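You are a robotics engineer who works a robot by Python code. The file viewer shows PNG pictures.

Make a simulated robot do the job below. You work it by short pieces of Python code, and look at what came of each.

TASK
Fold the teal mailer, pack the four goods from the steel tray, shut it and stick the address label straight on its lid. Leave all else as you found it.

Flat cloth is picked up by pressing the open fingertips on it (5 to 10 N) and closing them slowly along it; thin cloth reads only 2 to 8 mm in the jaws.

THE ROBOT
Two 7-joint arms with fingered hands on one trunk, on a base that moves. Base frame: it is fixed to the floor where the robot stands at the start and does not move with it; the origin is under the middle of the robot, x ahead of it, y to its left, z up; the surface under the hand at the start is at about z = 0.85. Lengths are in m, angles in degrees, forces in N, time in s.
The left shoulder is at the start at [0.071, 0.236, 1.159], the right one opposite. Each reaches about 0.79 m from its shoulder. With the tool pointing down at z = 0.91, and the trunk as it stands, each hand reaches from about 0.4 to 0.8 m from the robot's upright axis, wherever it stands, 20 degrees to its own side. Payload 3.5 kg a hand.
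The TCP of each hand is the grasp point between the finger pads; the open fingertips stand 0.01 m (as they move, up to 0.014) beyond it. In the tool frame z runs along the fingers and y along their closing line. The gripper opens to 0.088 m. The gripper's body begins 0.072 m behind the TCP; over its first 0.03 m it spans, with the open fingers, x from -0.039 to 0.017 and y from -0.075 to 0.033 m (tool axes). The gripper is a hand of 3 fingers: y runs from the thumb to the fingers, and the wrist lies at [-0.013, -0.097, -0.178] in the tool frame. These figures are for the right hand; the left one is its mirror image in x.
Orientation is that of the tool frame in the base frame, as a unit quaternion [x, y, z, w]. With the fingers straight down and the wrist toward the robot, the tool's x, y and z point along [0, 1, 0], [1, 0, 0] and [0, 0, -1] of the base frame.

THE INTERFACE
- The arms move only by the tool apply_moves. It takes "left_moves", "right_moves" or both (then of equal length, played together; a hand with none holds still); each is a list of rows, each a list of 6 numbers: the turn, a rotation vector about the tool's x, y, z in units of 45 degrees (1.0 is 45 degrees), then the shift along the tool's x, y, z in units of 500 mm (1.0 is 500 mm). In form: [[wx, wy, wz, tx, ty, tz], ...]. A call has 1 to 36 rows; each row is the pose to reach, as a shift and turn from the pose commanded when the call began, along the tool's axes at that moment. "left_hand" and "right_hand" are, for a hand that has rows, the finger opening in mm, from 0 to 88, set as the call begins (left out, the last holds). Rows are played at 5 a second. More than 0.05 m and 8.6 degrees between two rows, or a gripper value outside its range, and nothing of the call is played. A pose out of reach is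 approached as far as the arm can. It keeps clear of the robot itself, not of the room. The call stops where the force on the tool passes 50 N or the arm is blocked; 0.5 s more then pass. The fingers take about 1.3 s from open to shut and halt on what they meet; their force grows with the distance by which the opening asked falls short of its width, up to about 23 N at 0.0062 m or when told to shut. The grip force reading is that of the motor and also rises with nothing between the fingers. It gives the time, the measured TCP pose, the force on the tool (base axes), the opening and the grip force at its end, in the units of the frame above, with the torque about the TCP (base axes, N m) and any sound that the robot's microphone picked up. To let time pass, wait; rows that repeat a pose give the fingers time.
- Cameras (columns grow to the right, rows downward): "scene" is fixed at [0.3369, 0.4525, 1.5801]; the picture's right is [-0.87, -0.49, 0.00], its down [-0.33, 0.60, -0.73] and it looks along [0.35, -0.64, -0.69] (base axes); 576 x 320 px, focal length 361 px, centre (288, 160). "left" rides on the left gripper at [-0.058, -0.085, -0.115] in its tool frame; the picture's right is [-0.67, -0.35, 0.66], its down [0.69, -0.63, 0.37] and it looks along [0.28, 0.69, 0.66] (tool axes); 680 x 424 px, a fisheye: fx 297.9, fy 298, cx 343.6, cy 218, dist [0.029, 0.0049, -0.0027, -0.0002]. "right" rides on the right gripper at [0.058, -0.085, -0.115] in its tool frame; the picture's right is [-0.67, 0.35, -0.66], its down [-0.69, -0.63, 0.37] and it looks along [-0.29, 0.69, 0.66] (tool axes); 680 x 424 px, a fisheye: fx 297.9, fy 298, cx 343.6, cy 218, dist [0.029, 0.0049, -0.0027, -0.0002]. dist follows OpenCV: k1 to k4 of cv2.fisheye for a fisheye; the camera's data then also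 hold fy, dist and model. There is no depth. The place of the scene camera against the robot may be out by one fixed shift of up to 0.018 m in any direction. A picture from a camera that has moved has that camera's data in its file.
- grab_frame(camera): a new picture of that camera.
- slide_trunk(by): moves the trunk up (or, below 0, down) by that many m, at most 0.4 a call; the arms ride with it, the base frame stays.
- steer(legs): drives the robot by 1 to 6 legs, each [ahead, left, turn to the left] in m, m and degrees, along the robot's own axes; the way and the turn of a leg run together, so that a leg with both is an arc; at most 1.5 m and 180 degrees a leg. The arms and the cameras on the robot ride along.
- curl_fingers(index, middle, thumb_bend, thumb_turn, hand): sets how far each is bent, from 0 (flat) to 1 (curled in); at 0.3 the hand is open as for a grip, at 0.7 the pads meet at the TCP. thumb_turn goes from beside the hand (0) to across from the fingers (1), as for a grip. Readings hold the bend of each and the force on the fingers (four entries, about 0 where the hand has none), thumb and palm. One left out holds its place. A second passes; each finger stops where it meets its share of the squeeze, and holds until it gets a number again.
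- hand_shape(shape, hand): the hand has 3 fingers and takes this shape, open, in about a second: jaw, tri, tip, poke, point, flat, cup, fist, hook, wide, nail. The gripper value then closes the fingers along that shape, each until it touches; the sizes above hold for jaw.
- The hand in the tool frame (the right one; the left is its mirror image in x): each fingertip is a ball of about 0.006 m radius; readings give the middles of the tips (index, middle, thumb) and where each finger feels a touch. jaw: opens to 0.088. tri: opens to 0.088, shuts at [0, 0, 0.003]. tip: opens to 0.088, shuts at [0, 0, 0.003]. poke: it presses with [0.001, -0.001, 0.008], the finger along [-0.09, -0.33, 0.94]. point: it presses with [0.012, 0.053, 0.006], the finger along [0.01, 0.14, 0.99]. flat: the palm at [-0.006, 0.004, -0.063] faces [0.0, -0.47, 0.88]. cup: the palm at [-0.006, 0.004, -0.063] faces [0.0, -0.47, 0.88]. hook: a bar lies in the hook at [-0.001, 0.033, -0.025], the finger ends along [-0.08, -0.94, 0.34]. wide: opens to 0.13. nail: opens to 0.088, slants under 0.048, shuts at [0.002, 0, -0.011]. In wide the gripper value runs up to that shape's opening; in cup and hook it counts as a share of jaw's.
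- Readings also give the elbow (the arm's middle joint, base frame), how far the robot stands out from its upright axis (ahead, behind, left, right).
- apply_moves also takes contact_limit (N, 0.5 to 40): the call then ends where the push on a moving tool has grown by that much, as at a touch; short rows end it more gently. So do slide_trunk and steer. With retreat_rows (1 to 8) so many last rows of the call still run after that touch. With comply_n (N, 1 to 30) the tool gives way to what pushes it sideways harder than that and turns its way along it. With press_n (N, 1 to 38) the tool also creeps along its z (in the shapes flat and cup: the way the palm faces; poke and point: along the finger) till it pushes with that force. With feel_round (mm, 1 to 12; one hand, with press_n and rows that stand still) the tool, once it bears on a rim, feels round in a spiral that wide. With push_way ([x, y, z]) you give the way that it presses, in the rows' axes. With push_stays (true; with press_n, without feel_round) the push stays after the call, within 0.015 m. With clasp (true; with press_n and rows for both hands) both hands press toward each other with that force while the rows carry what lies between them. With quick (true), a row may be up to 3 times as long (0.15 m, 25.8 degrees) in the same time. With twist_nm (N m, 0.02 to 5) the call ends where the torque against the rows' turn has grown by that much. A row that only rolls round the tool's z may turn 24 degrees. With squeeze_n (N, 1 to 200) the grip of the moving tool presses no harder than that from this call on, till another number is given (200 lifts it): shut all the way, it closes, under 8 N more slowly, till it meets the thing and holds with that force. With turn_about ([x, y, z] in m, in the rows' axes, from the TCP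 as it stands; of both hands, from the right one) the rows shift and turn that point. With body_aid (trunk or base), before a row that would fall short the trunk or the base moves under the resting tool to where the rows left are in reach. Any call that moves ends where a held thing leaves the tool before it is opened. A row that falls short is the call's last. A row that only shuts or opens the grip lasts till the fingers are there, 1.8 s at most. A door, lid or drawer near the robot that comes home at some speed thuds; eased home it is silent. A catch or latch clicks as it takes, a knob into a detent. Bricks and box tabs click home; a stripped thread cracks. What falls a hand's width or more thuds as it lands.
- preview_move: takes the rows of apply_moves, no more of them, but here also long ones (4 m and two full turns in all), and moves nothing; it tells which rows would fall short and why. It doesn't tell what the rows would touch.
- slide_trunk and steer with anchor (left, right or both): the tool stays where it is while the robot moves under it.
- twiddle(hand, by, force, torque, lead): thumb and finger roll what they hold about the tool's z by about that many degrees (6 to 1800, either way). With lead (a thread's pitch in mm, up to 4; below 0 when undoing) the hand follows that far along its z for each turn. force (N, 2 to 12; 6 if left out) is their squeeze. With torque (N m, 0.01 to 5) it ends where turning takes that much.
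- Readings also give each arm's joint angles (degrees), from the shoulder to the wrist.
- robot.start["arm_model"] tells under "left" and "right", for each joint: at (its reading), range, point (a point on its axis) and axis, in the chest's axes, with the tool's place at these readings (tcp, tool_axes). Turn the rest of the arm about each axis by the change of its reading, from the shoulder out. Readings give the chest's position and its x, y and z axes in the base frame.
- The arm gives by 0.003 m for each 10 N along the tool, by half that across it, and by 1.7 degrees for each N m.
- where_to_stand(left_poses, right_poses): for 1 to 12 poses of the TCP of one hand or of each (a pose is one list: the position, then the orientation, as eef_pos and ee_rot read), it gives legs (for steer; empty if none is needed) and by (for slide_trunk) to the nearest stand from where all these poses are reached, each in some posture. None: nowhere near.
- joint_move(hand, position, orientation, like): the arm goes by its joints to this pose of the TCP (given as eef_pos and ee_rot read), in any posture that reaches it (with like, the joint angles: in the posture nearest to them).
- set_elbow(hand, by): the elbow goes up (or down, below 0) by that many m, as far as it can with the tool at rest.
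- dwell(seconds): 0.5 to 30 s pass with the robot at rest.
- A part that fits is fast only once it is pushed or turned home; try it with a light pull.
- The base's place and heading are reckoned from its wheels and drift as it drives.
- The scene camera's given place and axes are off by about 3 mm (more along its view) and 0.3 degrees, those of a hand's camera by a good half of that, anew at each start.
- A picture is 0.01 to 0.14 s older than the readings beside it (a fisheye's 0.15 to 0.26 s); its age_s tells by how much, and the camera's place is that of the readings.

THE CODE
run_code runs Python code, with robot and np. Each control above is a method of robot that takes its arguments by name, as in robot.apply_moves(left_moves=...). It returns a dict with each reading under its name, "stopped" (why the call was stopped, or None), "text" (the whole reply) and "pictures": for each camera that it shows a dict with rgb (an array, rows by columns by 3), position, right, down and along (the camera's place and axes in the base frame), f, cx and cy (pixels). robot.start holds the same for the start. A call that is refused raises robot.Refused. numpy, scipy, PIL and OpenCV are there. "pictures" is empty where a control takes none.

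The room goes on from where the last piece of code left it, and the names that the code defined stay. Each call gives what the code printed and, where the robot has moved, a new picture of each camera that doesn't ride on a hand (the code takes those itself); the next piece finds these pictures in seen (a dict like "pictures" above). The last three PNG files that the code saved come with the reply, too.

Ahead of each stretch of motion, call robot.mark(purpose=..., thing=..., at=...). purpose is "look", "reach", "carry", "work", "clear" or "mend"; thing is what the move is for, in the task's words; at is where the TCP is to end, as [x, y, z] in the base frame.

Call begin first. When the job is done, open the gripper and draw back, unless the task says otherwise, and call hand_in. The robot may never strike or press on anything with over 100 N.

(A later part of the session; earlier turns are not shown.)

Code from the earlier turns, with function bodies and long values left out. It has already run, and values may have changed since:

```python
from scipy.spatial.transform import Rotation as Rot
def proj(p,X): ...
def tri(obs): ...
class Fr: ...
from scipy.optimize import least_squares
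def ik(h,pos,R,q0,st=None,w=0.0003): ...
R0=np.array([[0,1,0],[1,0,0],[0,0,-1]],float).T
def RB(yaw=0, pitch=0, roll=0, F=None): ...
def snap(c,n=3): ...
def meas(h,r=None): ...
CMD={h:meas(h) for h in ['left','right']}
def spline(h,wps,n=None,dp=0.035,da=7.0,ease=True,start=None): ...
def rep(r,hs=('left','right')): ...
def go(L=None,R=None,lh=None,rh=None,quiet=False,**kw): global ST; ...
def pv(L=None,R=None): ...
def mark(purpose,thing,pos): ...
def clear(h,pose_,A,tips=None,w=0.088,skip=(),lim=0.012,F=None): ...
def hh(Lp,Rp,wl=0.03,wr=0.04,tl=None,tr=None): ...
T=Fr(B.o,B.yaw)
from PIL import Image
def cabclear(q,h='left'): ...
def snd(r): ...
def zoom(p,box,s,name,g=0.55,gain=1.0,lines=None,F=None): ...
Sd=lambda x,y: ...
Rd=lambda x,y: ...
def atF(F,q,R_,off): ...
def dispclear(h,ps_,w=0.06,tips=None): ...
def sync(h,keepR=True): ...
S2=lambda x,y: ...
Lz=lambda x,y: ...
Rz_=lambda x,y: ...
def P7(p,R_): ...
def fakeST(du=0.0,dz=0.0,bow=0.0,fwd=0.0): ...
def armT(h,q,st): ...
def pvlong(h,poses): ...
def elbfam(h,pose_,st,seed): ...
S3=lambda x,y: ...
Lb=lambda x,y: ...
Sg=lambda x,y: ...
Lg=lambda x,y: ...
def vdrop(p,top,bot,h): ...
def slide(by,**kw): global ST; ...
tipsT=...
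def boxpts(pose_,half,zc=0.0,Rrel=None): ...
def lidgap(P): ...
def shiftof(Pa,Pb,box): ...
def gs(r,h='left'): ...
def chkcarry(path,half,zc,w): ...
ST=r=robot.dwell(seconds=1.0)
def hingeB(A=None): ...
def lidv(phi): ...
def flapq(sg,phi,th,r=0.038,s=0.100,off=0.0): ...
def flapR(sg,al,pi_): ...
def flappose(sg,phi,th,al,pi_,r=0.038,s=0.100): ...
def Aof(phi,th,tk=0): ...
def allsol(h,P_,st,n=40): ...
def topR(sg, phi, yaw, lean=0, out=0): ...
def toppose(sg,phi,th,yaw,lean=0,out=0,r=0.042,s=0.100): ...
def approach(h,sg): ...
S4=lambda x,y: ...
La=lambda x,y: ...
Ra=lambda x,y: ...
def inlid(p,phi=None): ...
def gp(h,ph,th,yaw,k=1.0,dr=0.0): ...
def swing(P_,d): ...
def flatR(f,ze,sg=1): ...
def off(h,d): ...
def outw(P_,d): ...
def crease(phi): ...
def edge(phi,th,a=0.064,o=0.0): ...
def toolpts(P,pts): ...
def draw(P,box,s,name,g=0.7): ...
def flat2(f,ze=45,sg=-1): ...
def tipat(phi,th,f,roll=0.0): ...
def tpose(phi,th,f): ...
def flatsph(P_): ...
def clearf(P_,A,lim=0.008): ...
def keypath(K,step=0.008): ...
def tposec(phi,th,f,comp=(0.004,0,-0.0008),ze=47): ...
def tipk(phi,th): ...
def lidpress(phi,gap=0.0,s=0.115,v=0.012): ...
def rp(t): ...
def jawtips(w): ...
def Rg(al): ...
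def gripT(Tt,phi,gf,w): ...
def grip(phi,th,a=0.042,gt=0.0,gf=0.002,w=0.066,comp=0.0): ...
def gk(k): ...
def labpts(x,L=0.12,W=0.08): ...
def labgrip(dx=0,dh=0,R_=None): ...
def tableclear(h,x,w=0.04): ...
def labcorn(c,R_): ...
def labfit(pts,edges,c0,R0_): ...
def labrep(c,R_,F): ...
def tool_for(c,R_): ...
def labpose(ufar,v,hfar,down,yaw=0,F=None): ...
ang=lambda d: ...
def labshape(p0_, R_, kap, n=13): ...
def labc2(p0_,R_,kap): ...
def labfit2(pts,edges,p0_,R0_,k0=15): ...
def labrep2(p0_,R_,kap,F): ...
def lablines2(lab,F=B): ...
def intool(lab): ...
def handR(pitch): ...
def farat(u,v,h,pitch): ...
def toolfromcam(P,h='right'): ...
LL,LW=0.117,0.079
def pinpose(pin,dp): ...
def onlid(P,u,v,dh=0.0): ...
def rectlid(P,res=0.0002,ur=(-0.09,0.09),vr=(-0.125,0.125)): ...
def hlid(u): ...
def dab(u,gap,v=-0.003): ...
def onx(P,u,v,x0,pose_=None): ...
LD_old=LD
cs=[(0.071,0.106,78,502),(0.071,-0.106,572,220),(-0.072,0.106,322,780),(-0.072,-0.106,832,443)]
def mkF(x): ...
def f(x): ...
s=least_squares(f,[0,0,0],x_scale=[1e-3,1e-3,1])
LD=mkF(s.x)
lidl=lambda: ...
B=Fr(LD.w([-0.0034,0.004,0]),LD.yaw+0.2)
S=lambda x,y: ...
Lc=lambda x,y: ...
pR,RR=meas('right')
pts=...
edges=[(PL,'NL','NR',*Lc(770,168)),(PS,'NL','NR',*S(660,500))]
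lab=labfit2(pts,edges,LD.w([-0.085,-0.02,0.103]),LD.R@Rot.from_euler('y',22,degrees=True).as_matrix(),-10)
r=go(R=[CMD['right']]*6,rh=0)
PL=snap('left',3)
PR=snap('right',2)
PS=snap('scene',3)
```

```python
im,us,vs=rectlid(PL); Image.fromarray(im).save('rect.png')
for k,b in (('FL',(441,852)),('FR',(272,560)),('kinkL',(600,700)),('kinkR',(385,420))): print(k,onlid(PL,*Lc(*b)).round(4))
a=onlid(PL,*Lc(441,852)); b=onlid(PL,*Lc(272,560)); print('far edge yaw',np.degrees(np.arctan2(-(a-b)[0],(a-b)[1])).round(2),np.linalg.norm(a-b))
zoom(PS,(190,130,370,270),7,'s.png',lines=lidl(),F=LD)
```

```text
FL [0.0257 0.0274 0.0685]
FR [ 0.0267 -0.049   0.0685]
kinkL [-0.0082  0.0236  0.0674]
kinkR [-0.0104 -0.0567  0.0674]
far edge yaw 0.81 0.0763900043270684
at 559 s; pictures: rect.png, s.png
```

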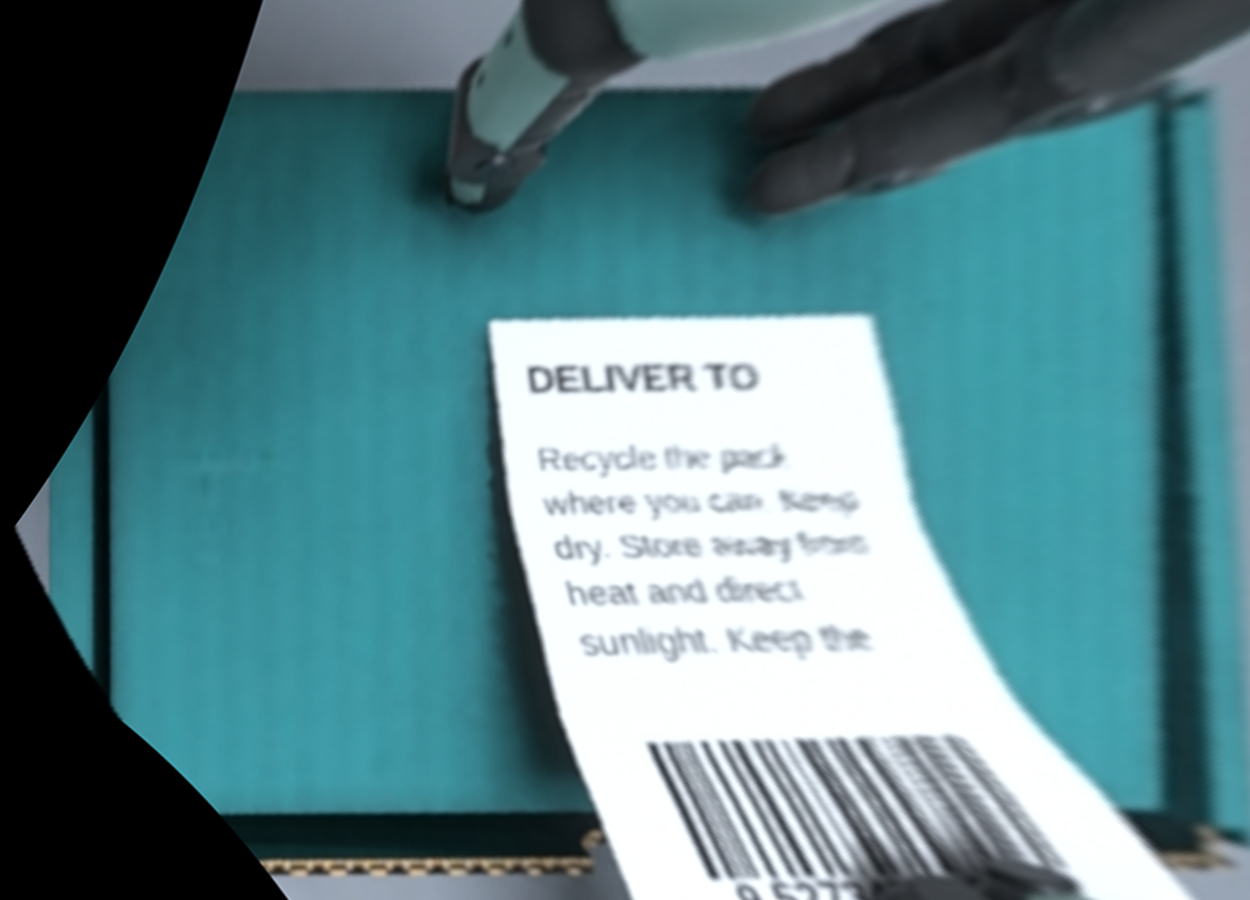

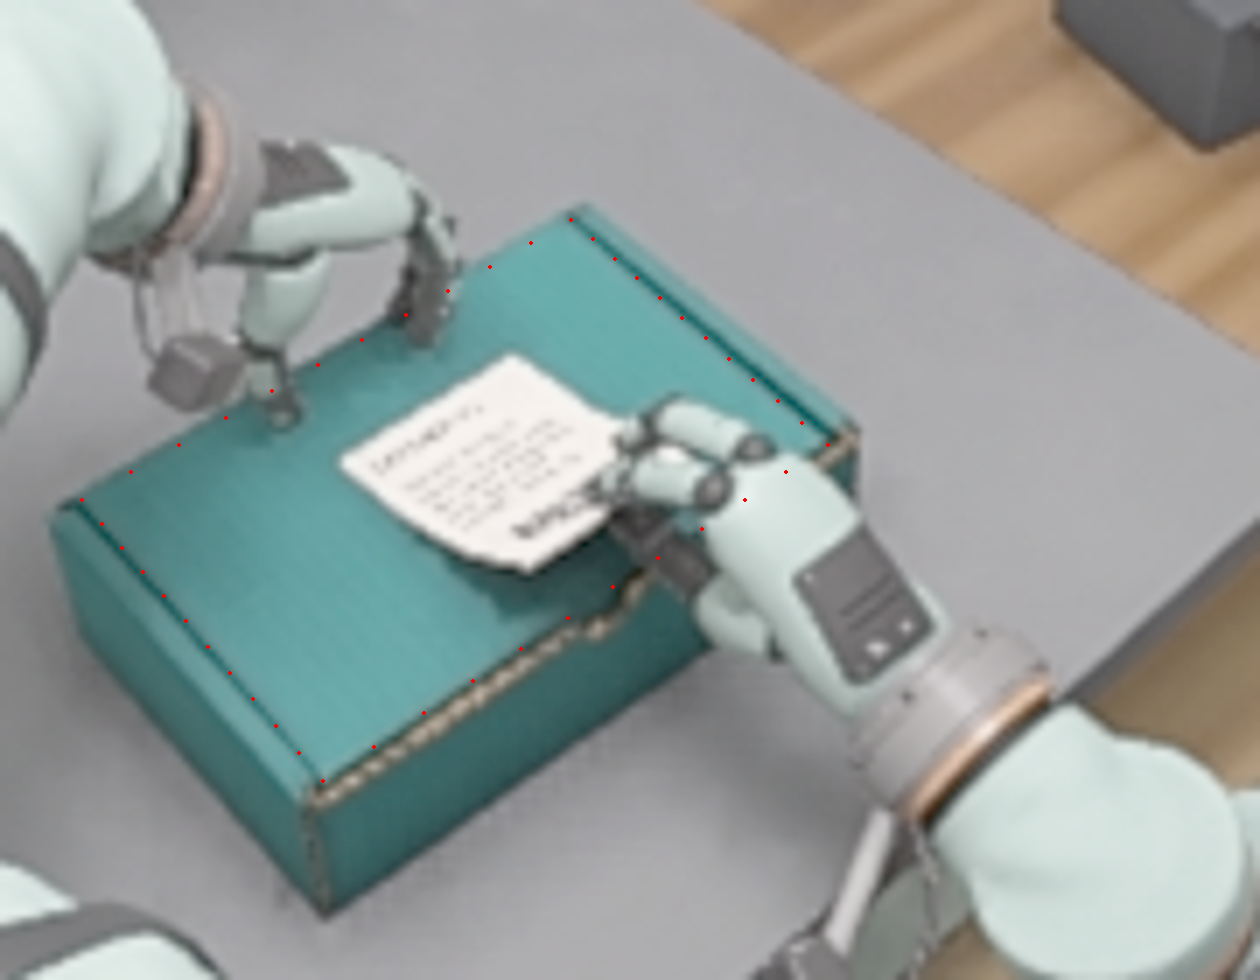

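```python
def chain(p0_,yaw,roll,angs,n=6):
    R_=LD.R@Rot.from_euler('ZX',[yaw,roll],degrees=True).as_matrix()
    a=np.radians(angs); d=np.stack([np.cos(a),0*a,-np.sin(a)],1)*LL/n
    C=np.r_[[[0,0,0]],np.cumsum(d,0)]
    return p0_+(C+[0,LWv/2,0])@R_.T,p0_+(C-[0,LWv/2,0])@R_.T
LWv=0.078
def polyres(P,Pts,u,v):
    t=np.linspace(0,1,8)[:-1]; Q=np.concatenate([Pts[i]+np.outer(t,Pts[i+1]-Pts[i]) for i in range(len(Pts)-1)]+[Pts[-1:]])
    uv=proj(P,Q)+0.5; a=uv[:-1]; b=uv[1:]; x=np.array([u,v]); tt=np.clip(((x-a)*(b-a)).sum(1)/((b-a)**2).sum(1),0,1); c=a+tt[:,None]*(b-a); i=np.linalg.norm(c-x,axis=1).argmin(); e=b[i]-a[i]
    return (e[0]*(x-c[i])[1]-e[1]*(x-c[i])[0])/np.linalg.norm(e)
def chainfit(pts,edges,x0,reg=0.03):
    def mk(x): return chain(LD.w(x[:3]/1000),x[3],x[4],x[5:])
    def f(x):
        Lf,Rg=mk(x); C={'NL':Lf[0],'NR':Rg[0],'FL':Lf[-1],'FR':Rg[-1]}; r=[]
        for P,k,u,v in pts: r+=list(proj(P,C[k])+0.5-[u,v])
        for P,k,u,v in edges: r.append(polyres(P,{'L':Lf,'R':Rg,'N':np.array([Lf[0],Rg[0]]),'F':np.array([Lf[-1],Rg[-1]])}[k],u,v))
        return np.r_[r,reg*np.diff(x[5:],2)]
    s=least_squares(f,np.array(x0,float),loss='soft_l1'); print('res',s.fun.round(1)); Lf,Rg=mk(s.x)
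    print('near',s.x[:3].round(1),'yaw,roll',s.x[3:5].round(1),'angs',s.x[5:].round(0),'FL',LD.l(Lf[-1]).round(4),'FR',LD.l(Rg[-1]).round(4))
    return s.x,Lf,Rg
Rc=lambda x,y:(180+x/5,180+y/5)
pts=[(PS,'FL',*S(340,461)),(PS,'FR',*S(512,354)),(PS,'NL',*S(528,570)),(PL,'FL',*Lc(441,852)),(PL,'FR',*Lc(272,560)),(PL,'NL',*Lc(897,179)),(PL,'NR',*Lc(514,77)),(PR,'NL',*Rc(476,172))]
edges=[(PL,'R',*Lc(*p)) for p in [(484,200),(462,280),(425,348),(385,418),(330,485)]]+[(PL,'L',*Lc(*p)) for p in [(835,335),(778,467),(700,580),(600,702),(520,780)]]+[(PS,'L',*S(*p)) for p in [(400,512),(465,556)]]+[(PR,'N',*Rc(690,365))]
xl,Lf,Rg=chainfit(pts,edges,[-75,-15,110,0,0,40,35,25,15,10,5])
print('TCP',LD.l(meas('right')[0]).round(4))
```

```text
res [  1.5   0.8   2.2   0.7   1.   -0.7  -0.6   1.1  -0.1   0.3  -0.5   0.3
   1.  -11.1   0.8   0.9   0.2  -0.7   0.   -0.1   0.1  -0.1   0.6   0.6
   0.3  -0.1  -0.5  -0.7   0.4  -0.7   0.4  -0.2   0.4]
near [-77.6 -13.5 111.1] yaw,roll [0.6 0.2] angs [38. 42. 23. 19.  8.  9.] FL [0.0269 0.0267 0.0665] FR [ 0.0277 -0.0513  0.0663]
TCP [-0.0705 -0.0145  0.1079]
at 559 s; pictures: none, as the robot has not moved
```

```python
sync('left')
print('left cmd vs meas',((CMD['left'][0]-meas('left')[0])@B.R*1000).round(1))
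RRh=CMD['right'][1].copy()
PR_=lambda u,v,h,R_=None:(LD.w([u,v,h]),RRh if R_ is None else R_)
Lw=(LD.w([0.06,0.045,0.135]),RB(-88,0,8,F=LD))
c0=LD.l(CMD['left'][0])
Rp=spline('right',[PR_(-0.052,-0.013,0.138),PR_(-0.035,-0.008,0.160),PR_(-0.012,-0.003,0.163)],n=11)
Lp=[CMD['left']]*3+spline('left',[(LD.w(c0+[0,0.002,0.018]),CMD['left'][1]),Lw],n=8)
print([hh(a,b,0.045,0.002) for a,b in zip(Lp,Rp)])
qL=np.array(ST['left_joint angles']); qR=np.array(ST['right_joint angles'])
for a,b in list(zip(Lp,Rp))[2::4]:
    qL,e1,e2=ik('left',*a,qL,ST); qR,e3,e4=ik('right',*b,qR,ST); print(qL.round(),round(e1,1),cabclear(qL),qR.round(),round(e3,1),round(e4,1),tableclear('right',b))
pv(Lp,Rp);
```

```text
left true cmd - my cmd [ 0.6 -1.1 -3.5] meas rot err [ 0.   0.  -0.1]
left cmd vs meas [-0.1 -1.4 -4.6]
[(91, 'f0a', 'f1tip'), (86, 'f0a', 'f1tip'), (81, 'f0a', 'f1tip'), (76, 'f0a', 'f1tip'), (71, 'f0a', 'f1tip'), (65, 'f0a', 'f1tip'), (59, 'f0a', 'f1tip'), (54, 'f0a', 'f1tip'), (49, 'f0a', 'f0tip'), (44, 'f0a', 'f0tip'), (40, 'f0a', 'f0tip')]
[ 72.  26. -66.  62. 118. -65. -35.] 0.0 295 [  3.   6. -49. 107. -81. -59. 104.] 0.0 0.0 ('cam', 72)
[ 74.  30. -66.  68. 119. -66. -32.] 0.0 301 [  6.   3. -46. 109. -75. -57.  96.] 0.0 0.0 ('wrist', 87)
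[ 75.  36. -64.  72. 120. -68. -34.] 0.0 304 [ 10.   2. -44. 106. -72. -56.  95.] 0.0 0.0 ('wrist', 83)
preview: every row is in reach
left fingertips at the last pose, as now bent (base frame): [[0.742, 0.002, 0.982], [0.755, -0.003, 0.985], [0.765, 0.054, 0.984]]
right fingertips at the last pose, as now bent (base frame): [[0.674, 0.011, 1.015], [0.67, -0.003, 1.014], [0.669, 0.008, 1.008]]
at 559 s; pictures: scene
```

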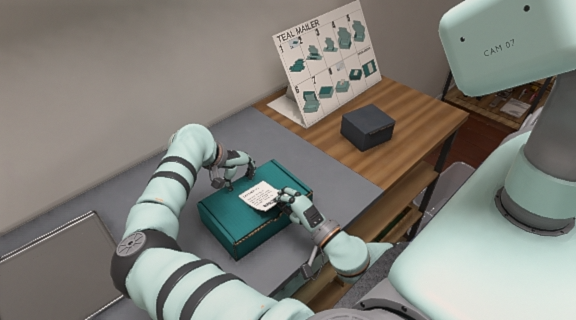

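```python
Lw=(LD.w([0.066,0.052,0.142]),RB(-88,0,8,F=LD))
Lp=[CMD['left']]*3+spline('left',[(LD.w(c0+[0.001,0.003,0.020]),CMD['left'][1]),Lw],n=8)
mark('mend','address label',Rp[-1][0])
r=go(L=Lp,R=Rp); snd(r)
PL=snap('left',3); PR=snap('right',2); PS=snap('scene',5)
zoom(PL,(280,0,680,424),3,'l.png',lines=lidl(),F=LD)
zoom(PR,(180,180,420,380),5,'r.png')
zoom(PS,(190,130,370,270),7,'s.png',lines=lidl(),F=LD);
```

```text
L tcp [0.0706 0.0476 0.1415] err [ 1.  -0.1 -0.5] F [0.4 0.3 0.4] w 0.0439 g 0.0 ff [0.0, 0.0, 0.1, 0.1, 0.0, 0.0] 
   tips [[0.0679, 0.0201, 0.1372], [0.0804, 0.0208, 0.1399], [0.0693, 0.076, 0.1376]] q [75, 36, -63, 72, 121, -70, -34] elb [-0.17  0.32  0.33]
R tcp [-0.0087 -0.0046  0.1627] err [-0.1  2.4 -0.3] F [1.1 0.2 0. ] w 0.0016 g 19.7 ff [10.7, 5.5, 0.0, 0.0, 16.4, 0.0] 
   tips [[-0.0068, 0.0004, 0.1632], [-0.0057, -0.0142, 0.1629], [-0.0099, -0.0045, 0.1573]] q [9, 1, -43, 107, -72, -55, 92] elb [-0.38 -0.25  0.07]
t 562.4 | right_touch: [[0.0054, -0.0025, 0.0004], [-0.0088, -0.0031, 0.0014], [-0.0002, -0.0032, 0.0009]] | left joints allow a turn about the tool's z of: [50.0, -140.0] | right joints allow a turn about the tool's z of: [10.0, -280.0]
at 562 s; pictures: scene, l.png, r.png, s.png
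```

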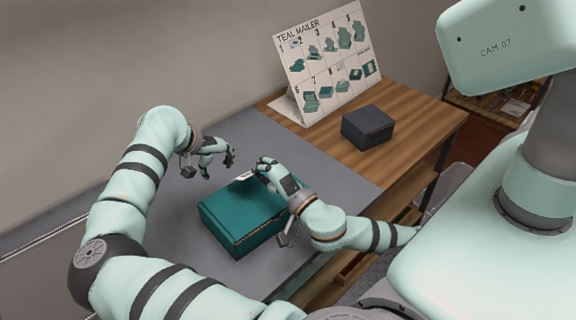

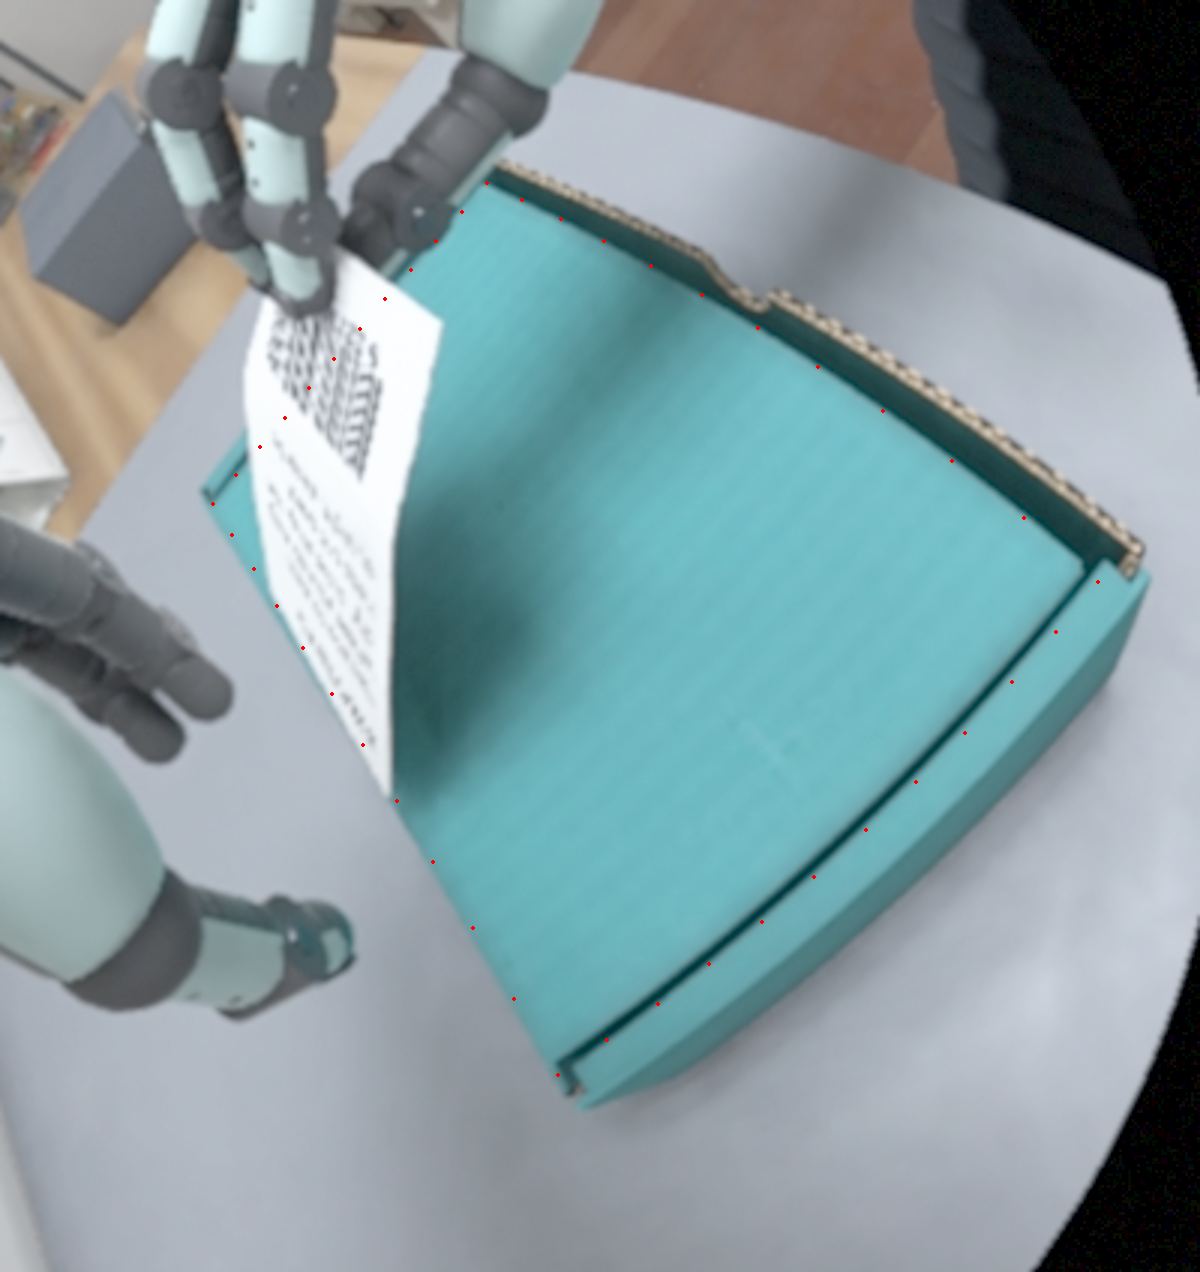

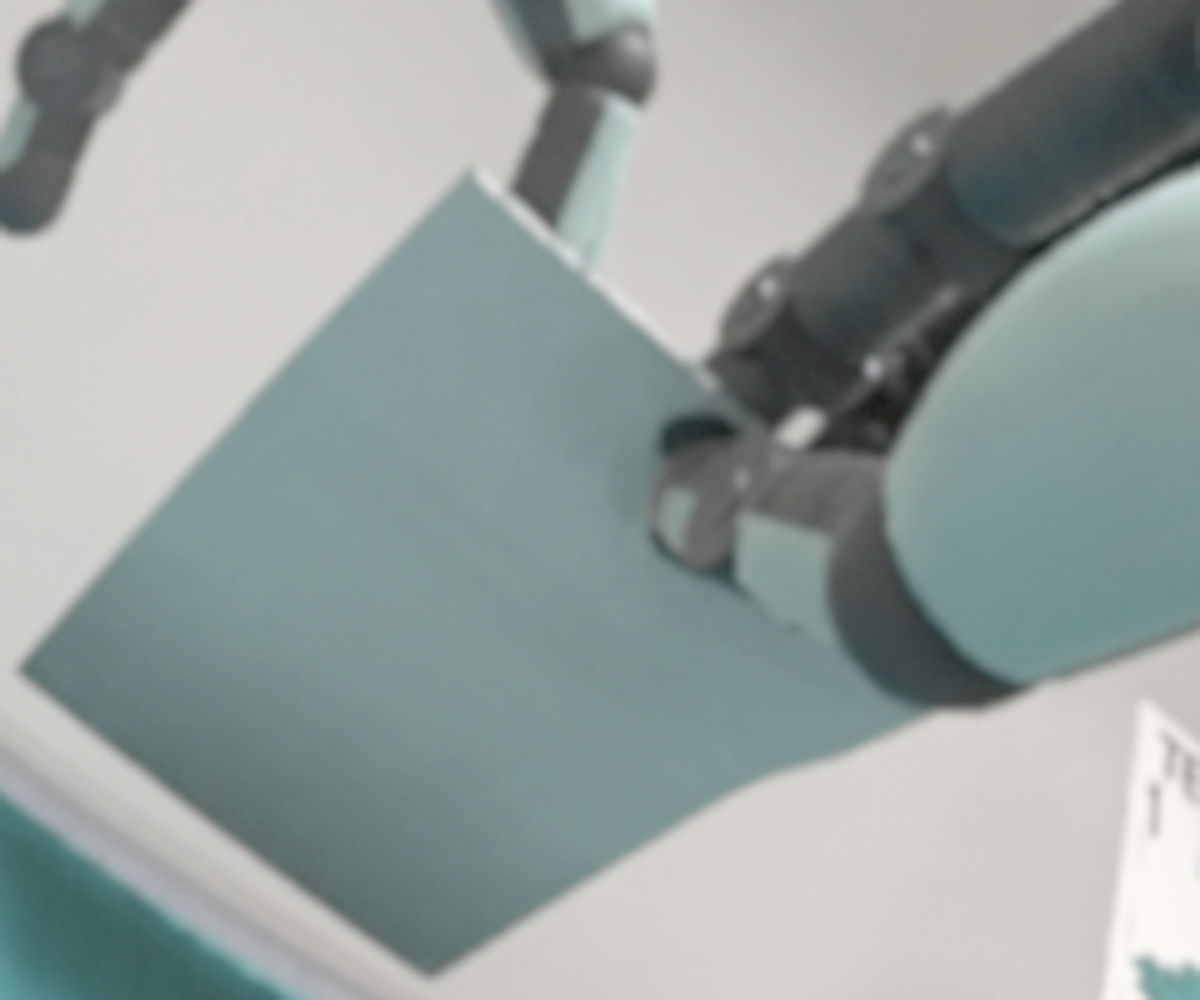

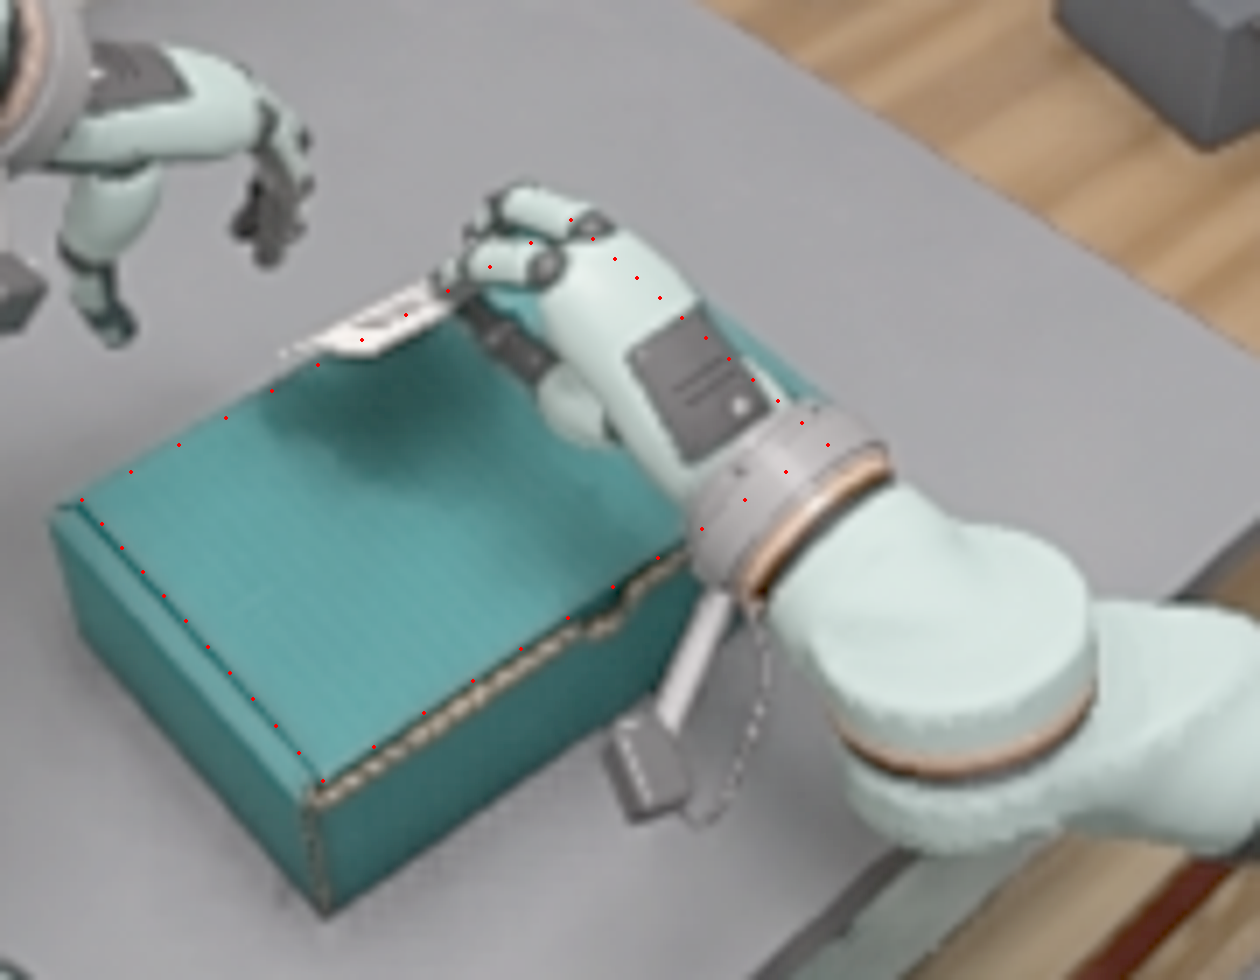

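```python
pts=[(PS,'FL',*S(280,353)),(PS,'NL',*S(372,358)),(PL,'FL',*Lc(390,798)),(PL,'FR',*Lc(272,597)),(PL,'NL',*Lc(443,323)),(PR,'NL',*Rc(472,168)),(PR,'FL',*Rc(18,668)),(PR,'FR',*Rc(430,980))]
edges=[(PL,'R',*Lc(*p)) for p in [(252,330),(246,380),(252,480),(262,540)]]+[(PL,'L',*Lc(*p)) for p in [(425,410),(400,510),(393,580),(391,700)]]+[(PL,'N',*Lc(345,250))]+[(PR,'R',*Rc(*p)) for p in [(930,712),(830,755),(750,785),(600,875)]]+[(PR,'L',*Rc(*p)) for p in [(250,405),(130,545)]]+[(PR,'N',*Rc(700,365))]
xl,Lf,Rg=chainfit(pts,edges,[-18,-3,166,0,0,40,48,48,48,48,48])
print('TCP',LD.l(meas('right')[0]).round(4))
im,us,vs=rectlid(PL); Image.fromarray(im).save('rect.png')
```

```text
res [-4.5  3.6 -0.4 -0.6 -1.6  4.7 -1.2 -0.4 -1.1 -2.4 -0.2 -0.4 -1.4  1.1
 -0.2  1.9 -3.6 -1.3  0.5  0.   0.2  1.2 -0.  -0.9 -1.5 -0.9  0.   1.8
  2.  -0.5 -1.2 -1.5  0.4 -0.2 -0.1 -0.1]
near [-18.    0.  165.5] yaw,roll [-1.7  1.7] angs [39. 35. 44. 48. 48. 47.] FL [0.0676 0.0388 0.0863] FR [ 0.0653 -0.0391  0.0841]
TCP [-0.0121 -0.0006  0.1627]
at 562 s; pictures: rect.png
```

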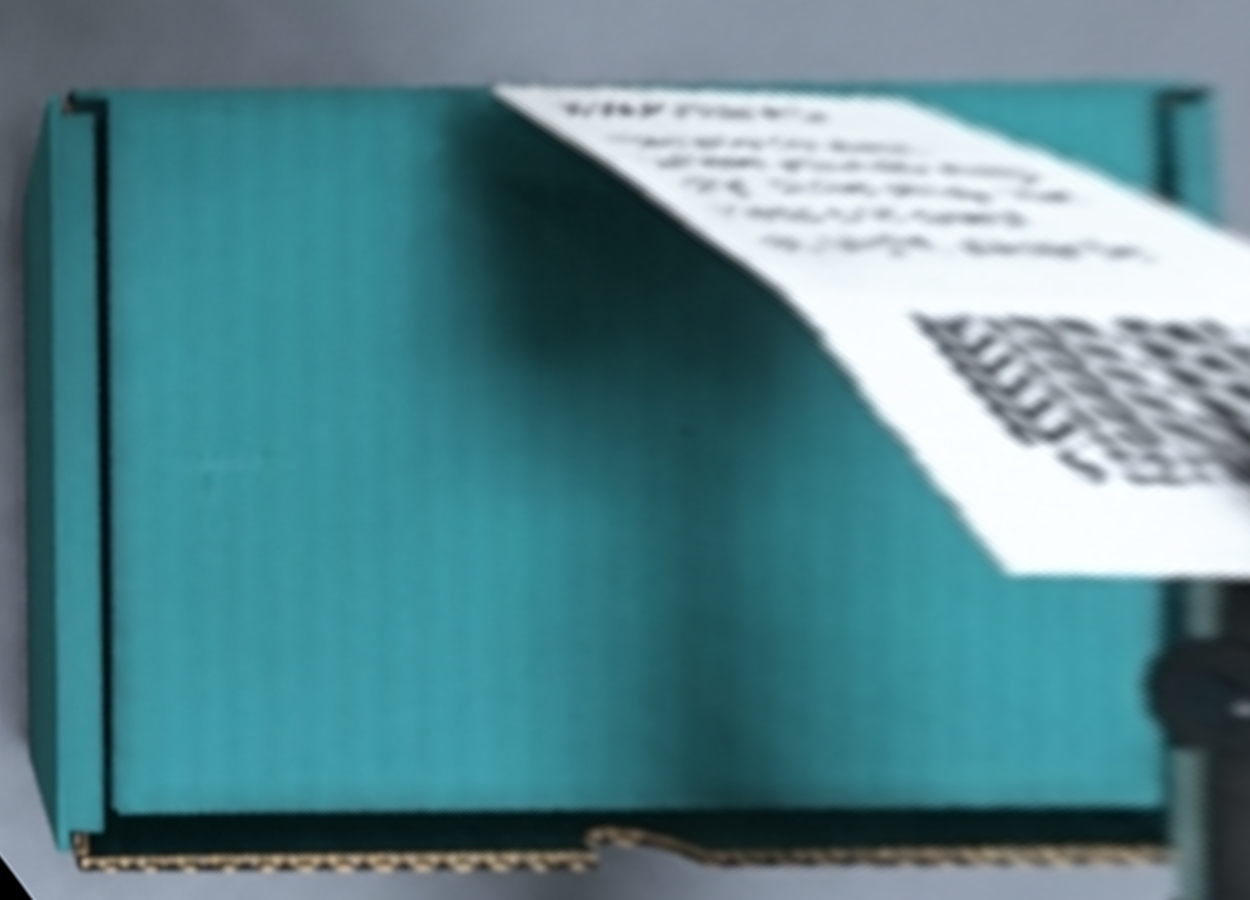

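```python
LD=Fr(LD.w([0.0002,-0.0015,0]),LD.yaw+0.35); B=Fr(LD.w([-0.0034,0.004,0]),LD.yaw+0.2)
h5=lambda P,uv:(P,uv[0]-.5,uv[1]-.5)
C={}
for k,obs in (('FL',[h5(PL,Lc(390,798)),h5(PR,Rc(18,668))]),('FLs',[h5(PL,Lc(390,798)),h5(PR,Rc(18,668)),h5(PS,S(280,353))]),('FR',[h5(PL,Lc(272,597)),h5(PR,Rc(430,980))]),('NL',[h5(PL,Lc(443,323)),h5(PR,Rc(472,168))]),('NLs',[h5(PL,Lc(443,323)),h5(PR,Rc(472,168)),h5(PS,S(372,358))])):
    X,e=tri(obs); C[k]=LD.l(X); print(k,C[k].round(4),np.round(e,4))
print(np.linalg.norm(C['FL']-C['FR']),np.linalg.norm(C['FL']-C['NL']))
print('TCP',LD.l(meas('right')[0]).round(4),'cmd',LD.l(CMD['right'][0]).round(4))
zoom(PL,(340,60,460,290),5.5,'l.png',g=1.6);
```

```text
FL [0.0638 0.0396 0.0884] [0.0002 0.0002]
FLs [0.0643 0.0355 0.0897] [0.004  0.0044 0.0084]
FR [ 0.0637 -0.0363  0.0852] [0.0007 0.0007]
NL [-0.0165  0.0407  0.1662] [0.0006 0.0006]
NLs [-0.0172  0.0405  0.1657] [0.0009 0.0008 0.0008]
0.07596260072196268 0.11174335002141585
TCP [-0.0123  0.001   0.1627] cmd [-0.0122 -0.0014  0.163 ]
at 562 s; pictures: l.png
```

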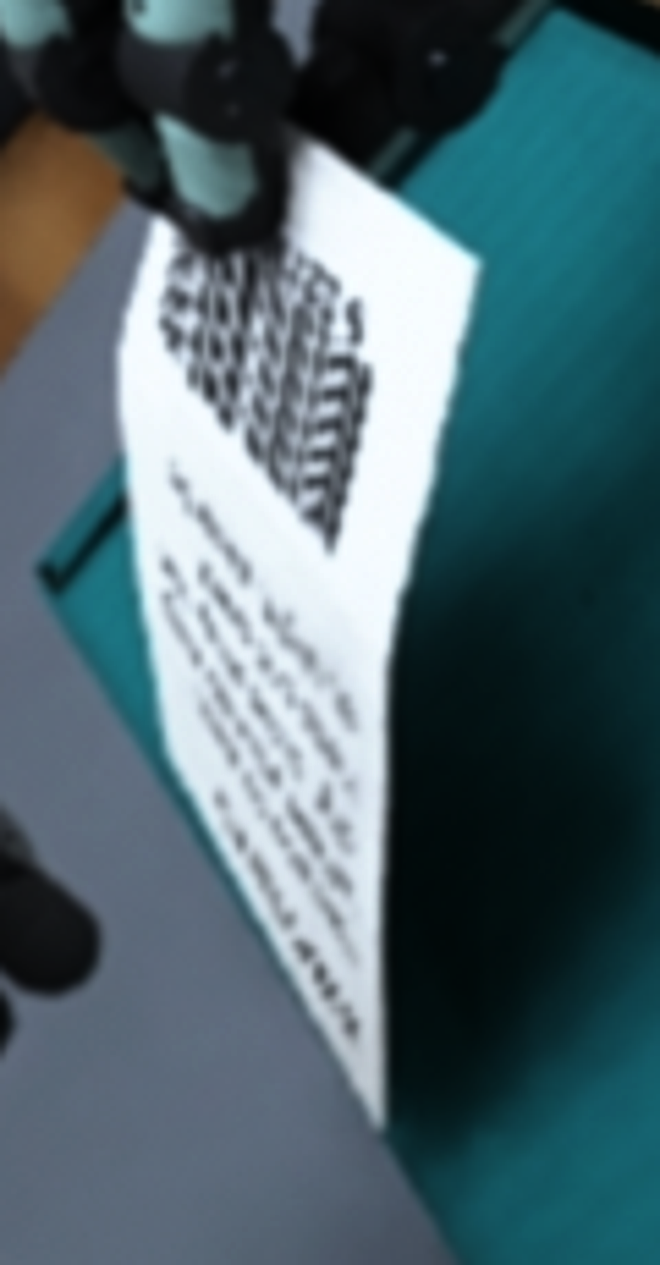

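```python
LL,LW,LWv=0.114,0.076,0.076
v0=-0.002
Rp=spline('right',[PR_(-0.0185,v0,0.1475),PR_(-0.030,v0,0.1305),PR_(-0.038,v0,0.1085)],n=13)
RLp=RB(-90,5.0,2.5,F=LD)
Lh=(LD.w([0.040,0.008,0.103]),RLp)
Lp=[CMD['left']]*5+spline('left',[Lh],n=8)
print([hh(a,b,0.03,0.002)[0] for a,b in zip(Lp,Rp)],tableclear('right',Rp[-1]))
print(LD.l(Lh[0]+np.array([[-0.0042,0.0174,0.004],[0.0086,0.0171,0.003],[0.0013,-0.0193,0.0031]])@RLp.T).round(4))
print(clear('right',Rp[-1],Aof(-1.8,88,90),w=0.013,lim=0.02))
pv(Lp,Rp);
```

```text
[50, 52, 55, 58, 62, 63, 62, 61, 60, 57, 55, 54, 53] ('wrist', 44)
[[ 0.036  -0.0097  0.1004]
 [ 0.0487 -0.0093  0.1019]
 [ 0.0414  0.027   0.0983]]
{'lid/thb': 20}
preview: every row is in reach
left fingertips at the last pose, as now bent (base frame): [[0.709, -0.027, 0.953], [0.722, -0.032, 0.955], [0.731, 0.024, 0.949]]
right fingertips at the last pose, as now bent (base frame): [[0.649, 0.019, 0.96], [0.644, 0.004, 0.96], [0.644, 0.015, 0.954]]
at 562 s; pictures: scene
```

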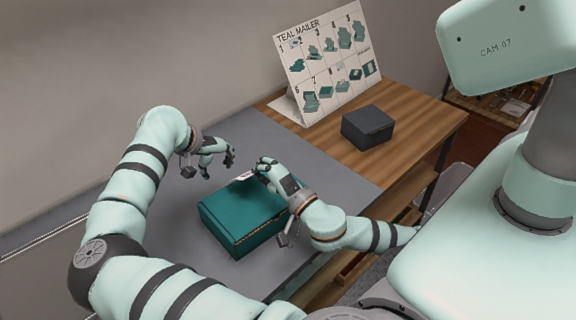

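```python
tl=np.array([[-0.0042,0.0174,0.004],[0.0086,0.0171,0.003],[0.0013,-0.0193,0.0031]])
for pt,ro in [(0,0),(0,-2),(-1,-2),(0.5,-2)]:
    R_=RB(-90,pt,ro,F=LD); X=LD.l(LD.w([0.03,0,0.08])+tl@R_.T); print(pt,ro,((X[:,2]-hlid(X[:,0]))*1000).round(1))
RLp=RB(-90,0,-1.5,F=LD)
Lh=(LD.w([0.040,0.008,0.103]),RLp)
Lp=[CMD['left']]*5+spline('left',[Lh],n=8)
print([hh(a,b,0.03,0.002)[0] for a,b in zip(Lp,Rp)])
mark('carry','address label',Rp[-1][0])
r=go(L=Lp,R=Rp,lh=24); snd(r)
PL=snap('left',3); PR=snap('right',2); PS=snap('scene',5)
im,us,vs=rectlid(PL); Image.fromarray(im).save('rect.png')
zoom(PR,(180,180,420,380),5,'r.png')
zoom(PS,(190,130,370,270),7,'s.png',lines=lidl(),F=LD);
```

```text
0 0 [7.5 8.1 8.2]
0 -2 [7.6 7.8 8.2]
-1 -2 [7.3 7.5 8.5]
0.5 -2 [7.8 7.9 8. ]
[50, 52, 55, 58, 62, 63, 63, 61, 60, 58, 56, 54, 54]
L tcp [0.0443 0.0046 0.1018] err [ 0.9  0.7 -1.2] F [-0.   0.3  0.2] w 0.0245 g 0.1 ff [0.0, 0.1, 0.1, 0.0, 0.0, 0.0] 
   tips [[0.0395, -0.0134, 0.0995], [0.0527, -0.0128, 0.0983], [0.0448, 0.0233, 0.0996]] q [74, 28, -65, 63, 125, -74, -32] elb [-0.16  0.28  0.31]
R tcp [-0.0352 -0.0051  0.1073] err [-0.6  0.8 -1.2] F [-0.3  0.1  0. ] w 0.0015 g 19.6 ff [10.3, 6.3, 0.0, 0.1, 16.4, 0.1] 
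   tips [[-0.0333, -0.0001, 0.1078], [-0.0339, -0.014, 0.1071], [-0.0364, -0.0041, 0.1004]] q [5, 4, -48, 102, -81, -59, 107] elb [-0.41 -0.26  0.07]
t 565.5 | right_touch: [[0.0043, -0.0014, 0.0013], [-0.0094, -0.0033, 0.001], [-0.0001, -0.004, 0.0009]] | left joints allow a turn about the tool's z of: [30.0, -180.0] | right joints allow a turn about the tool's z of: [20.0, -280.0]
at 565 s; pictures: scene, rect.png, r.png, s.png
```

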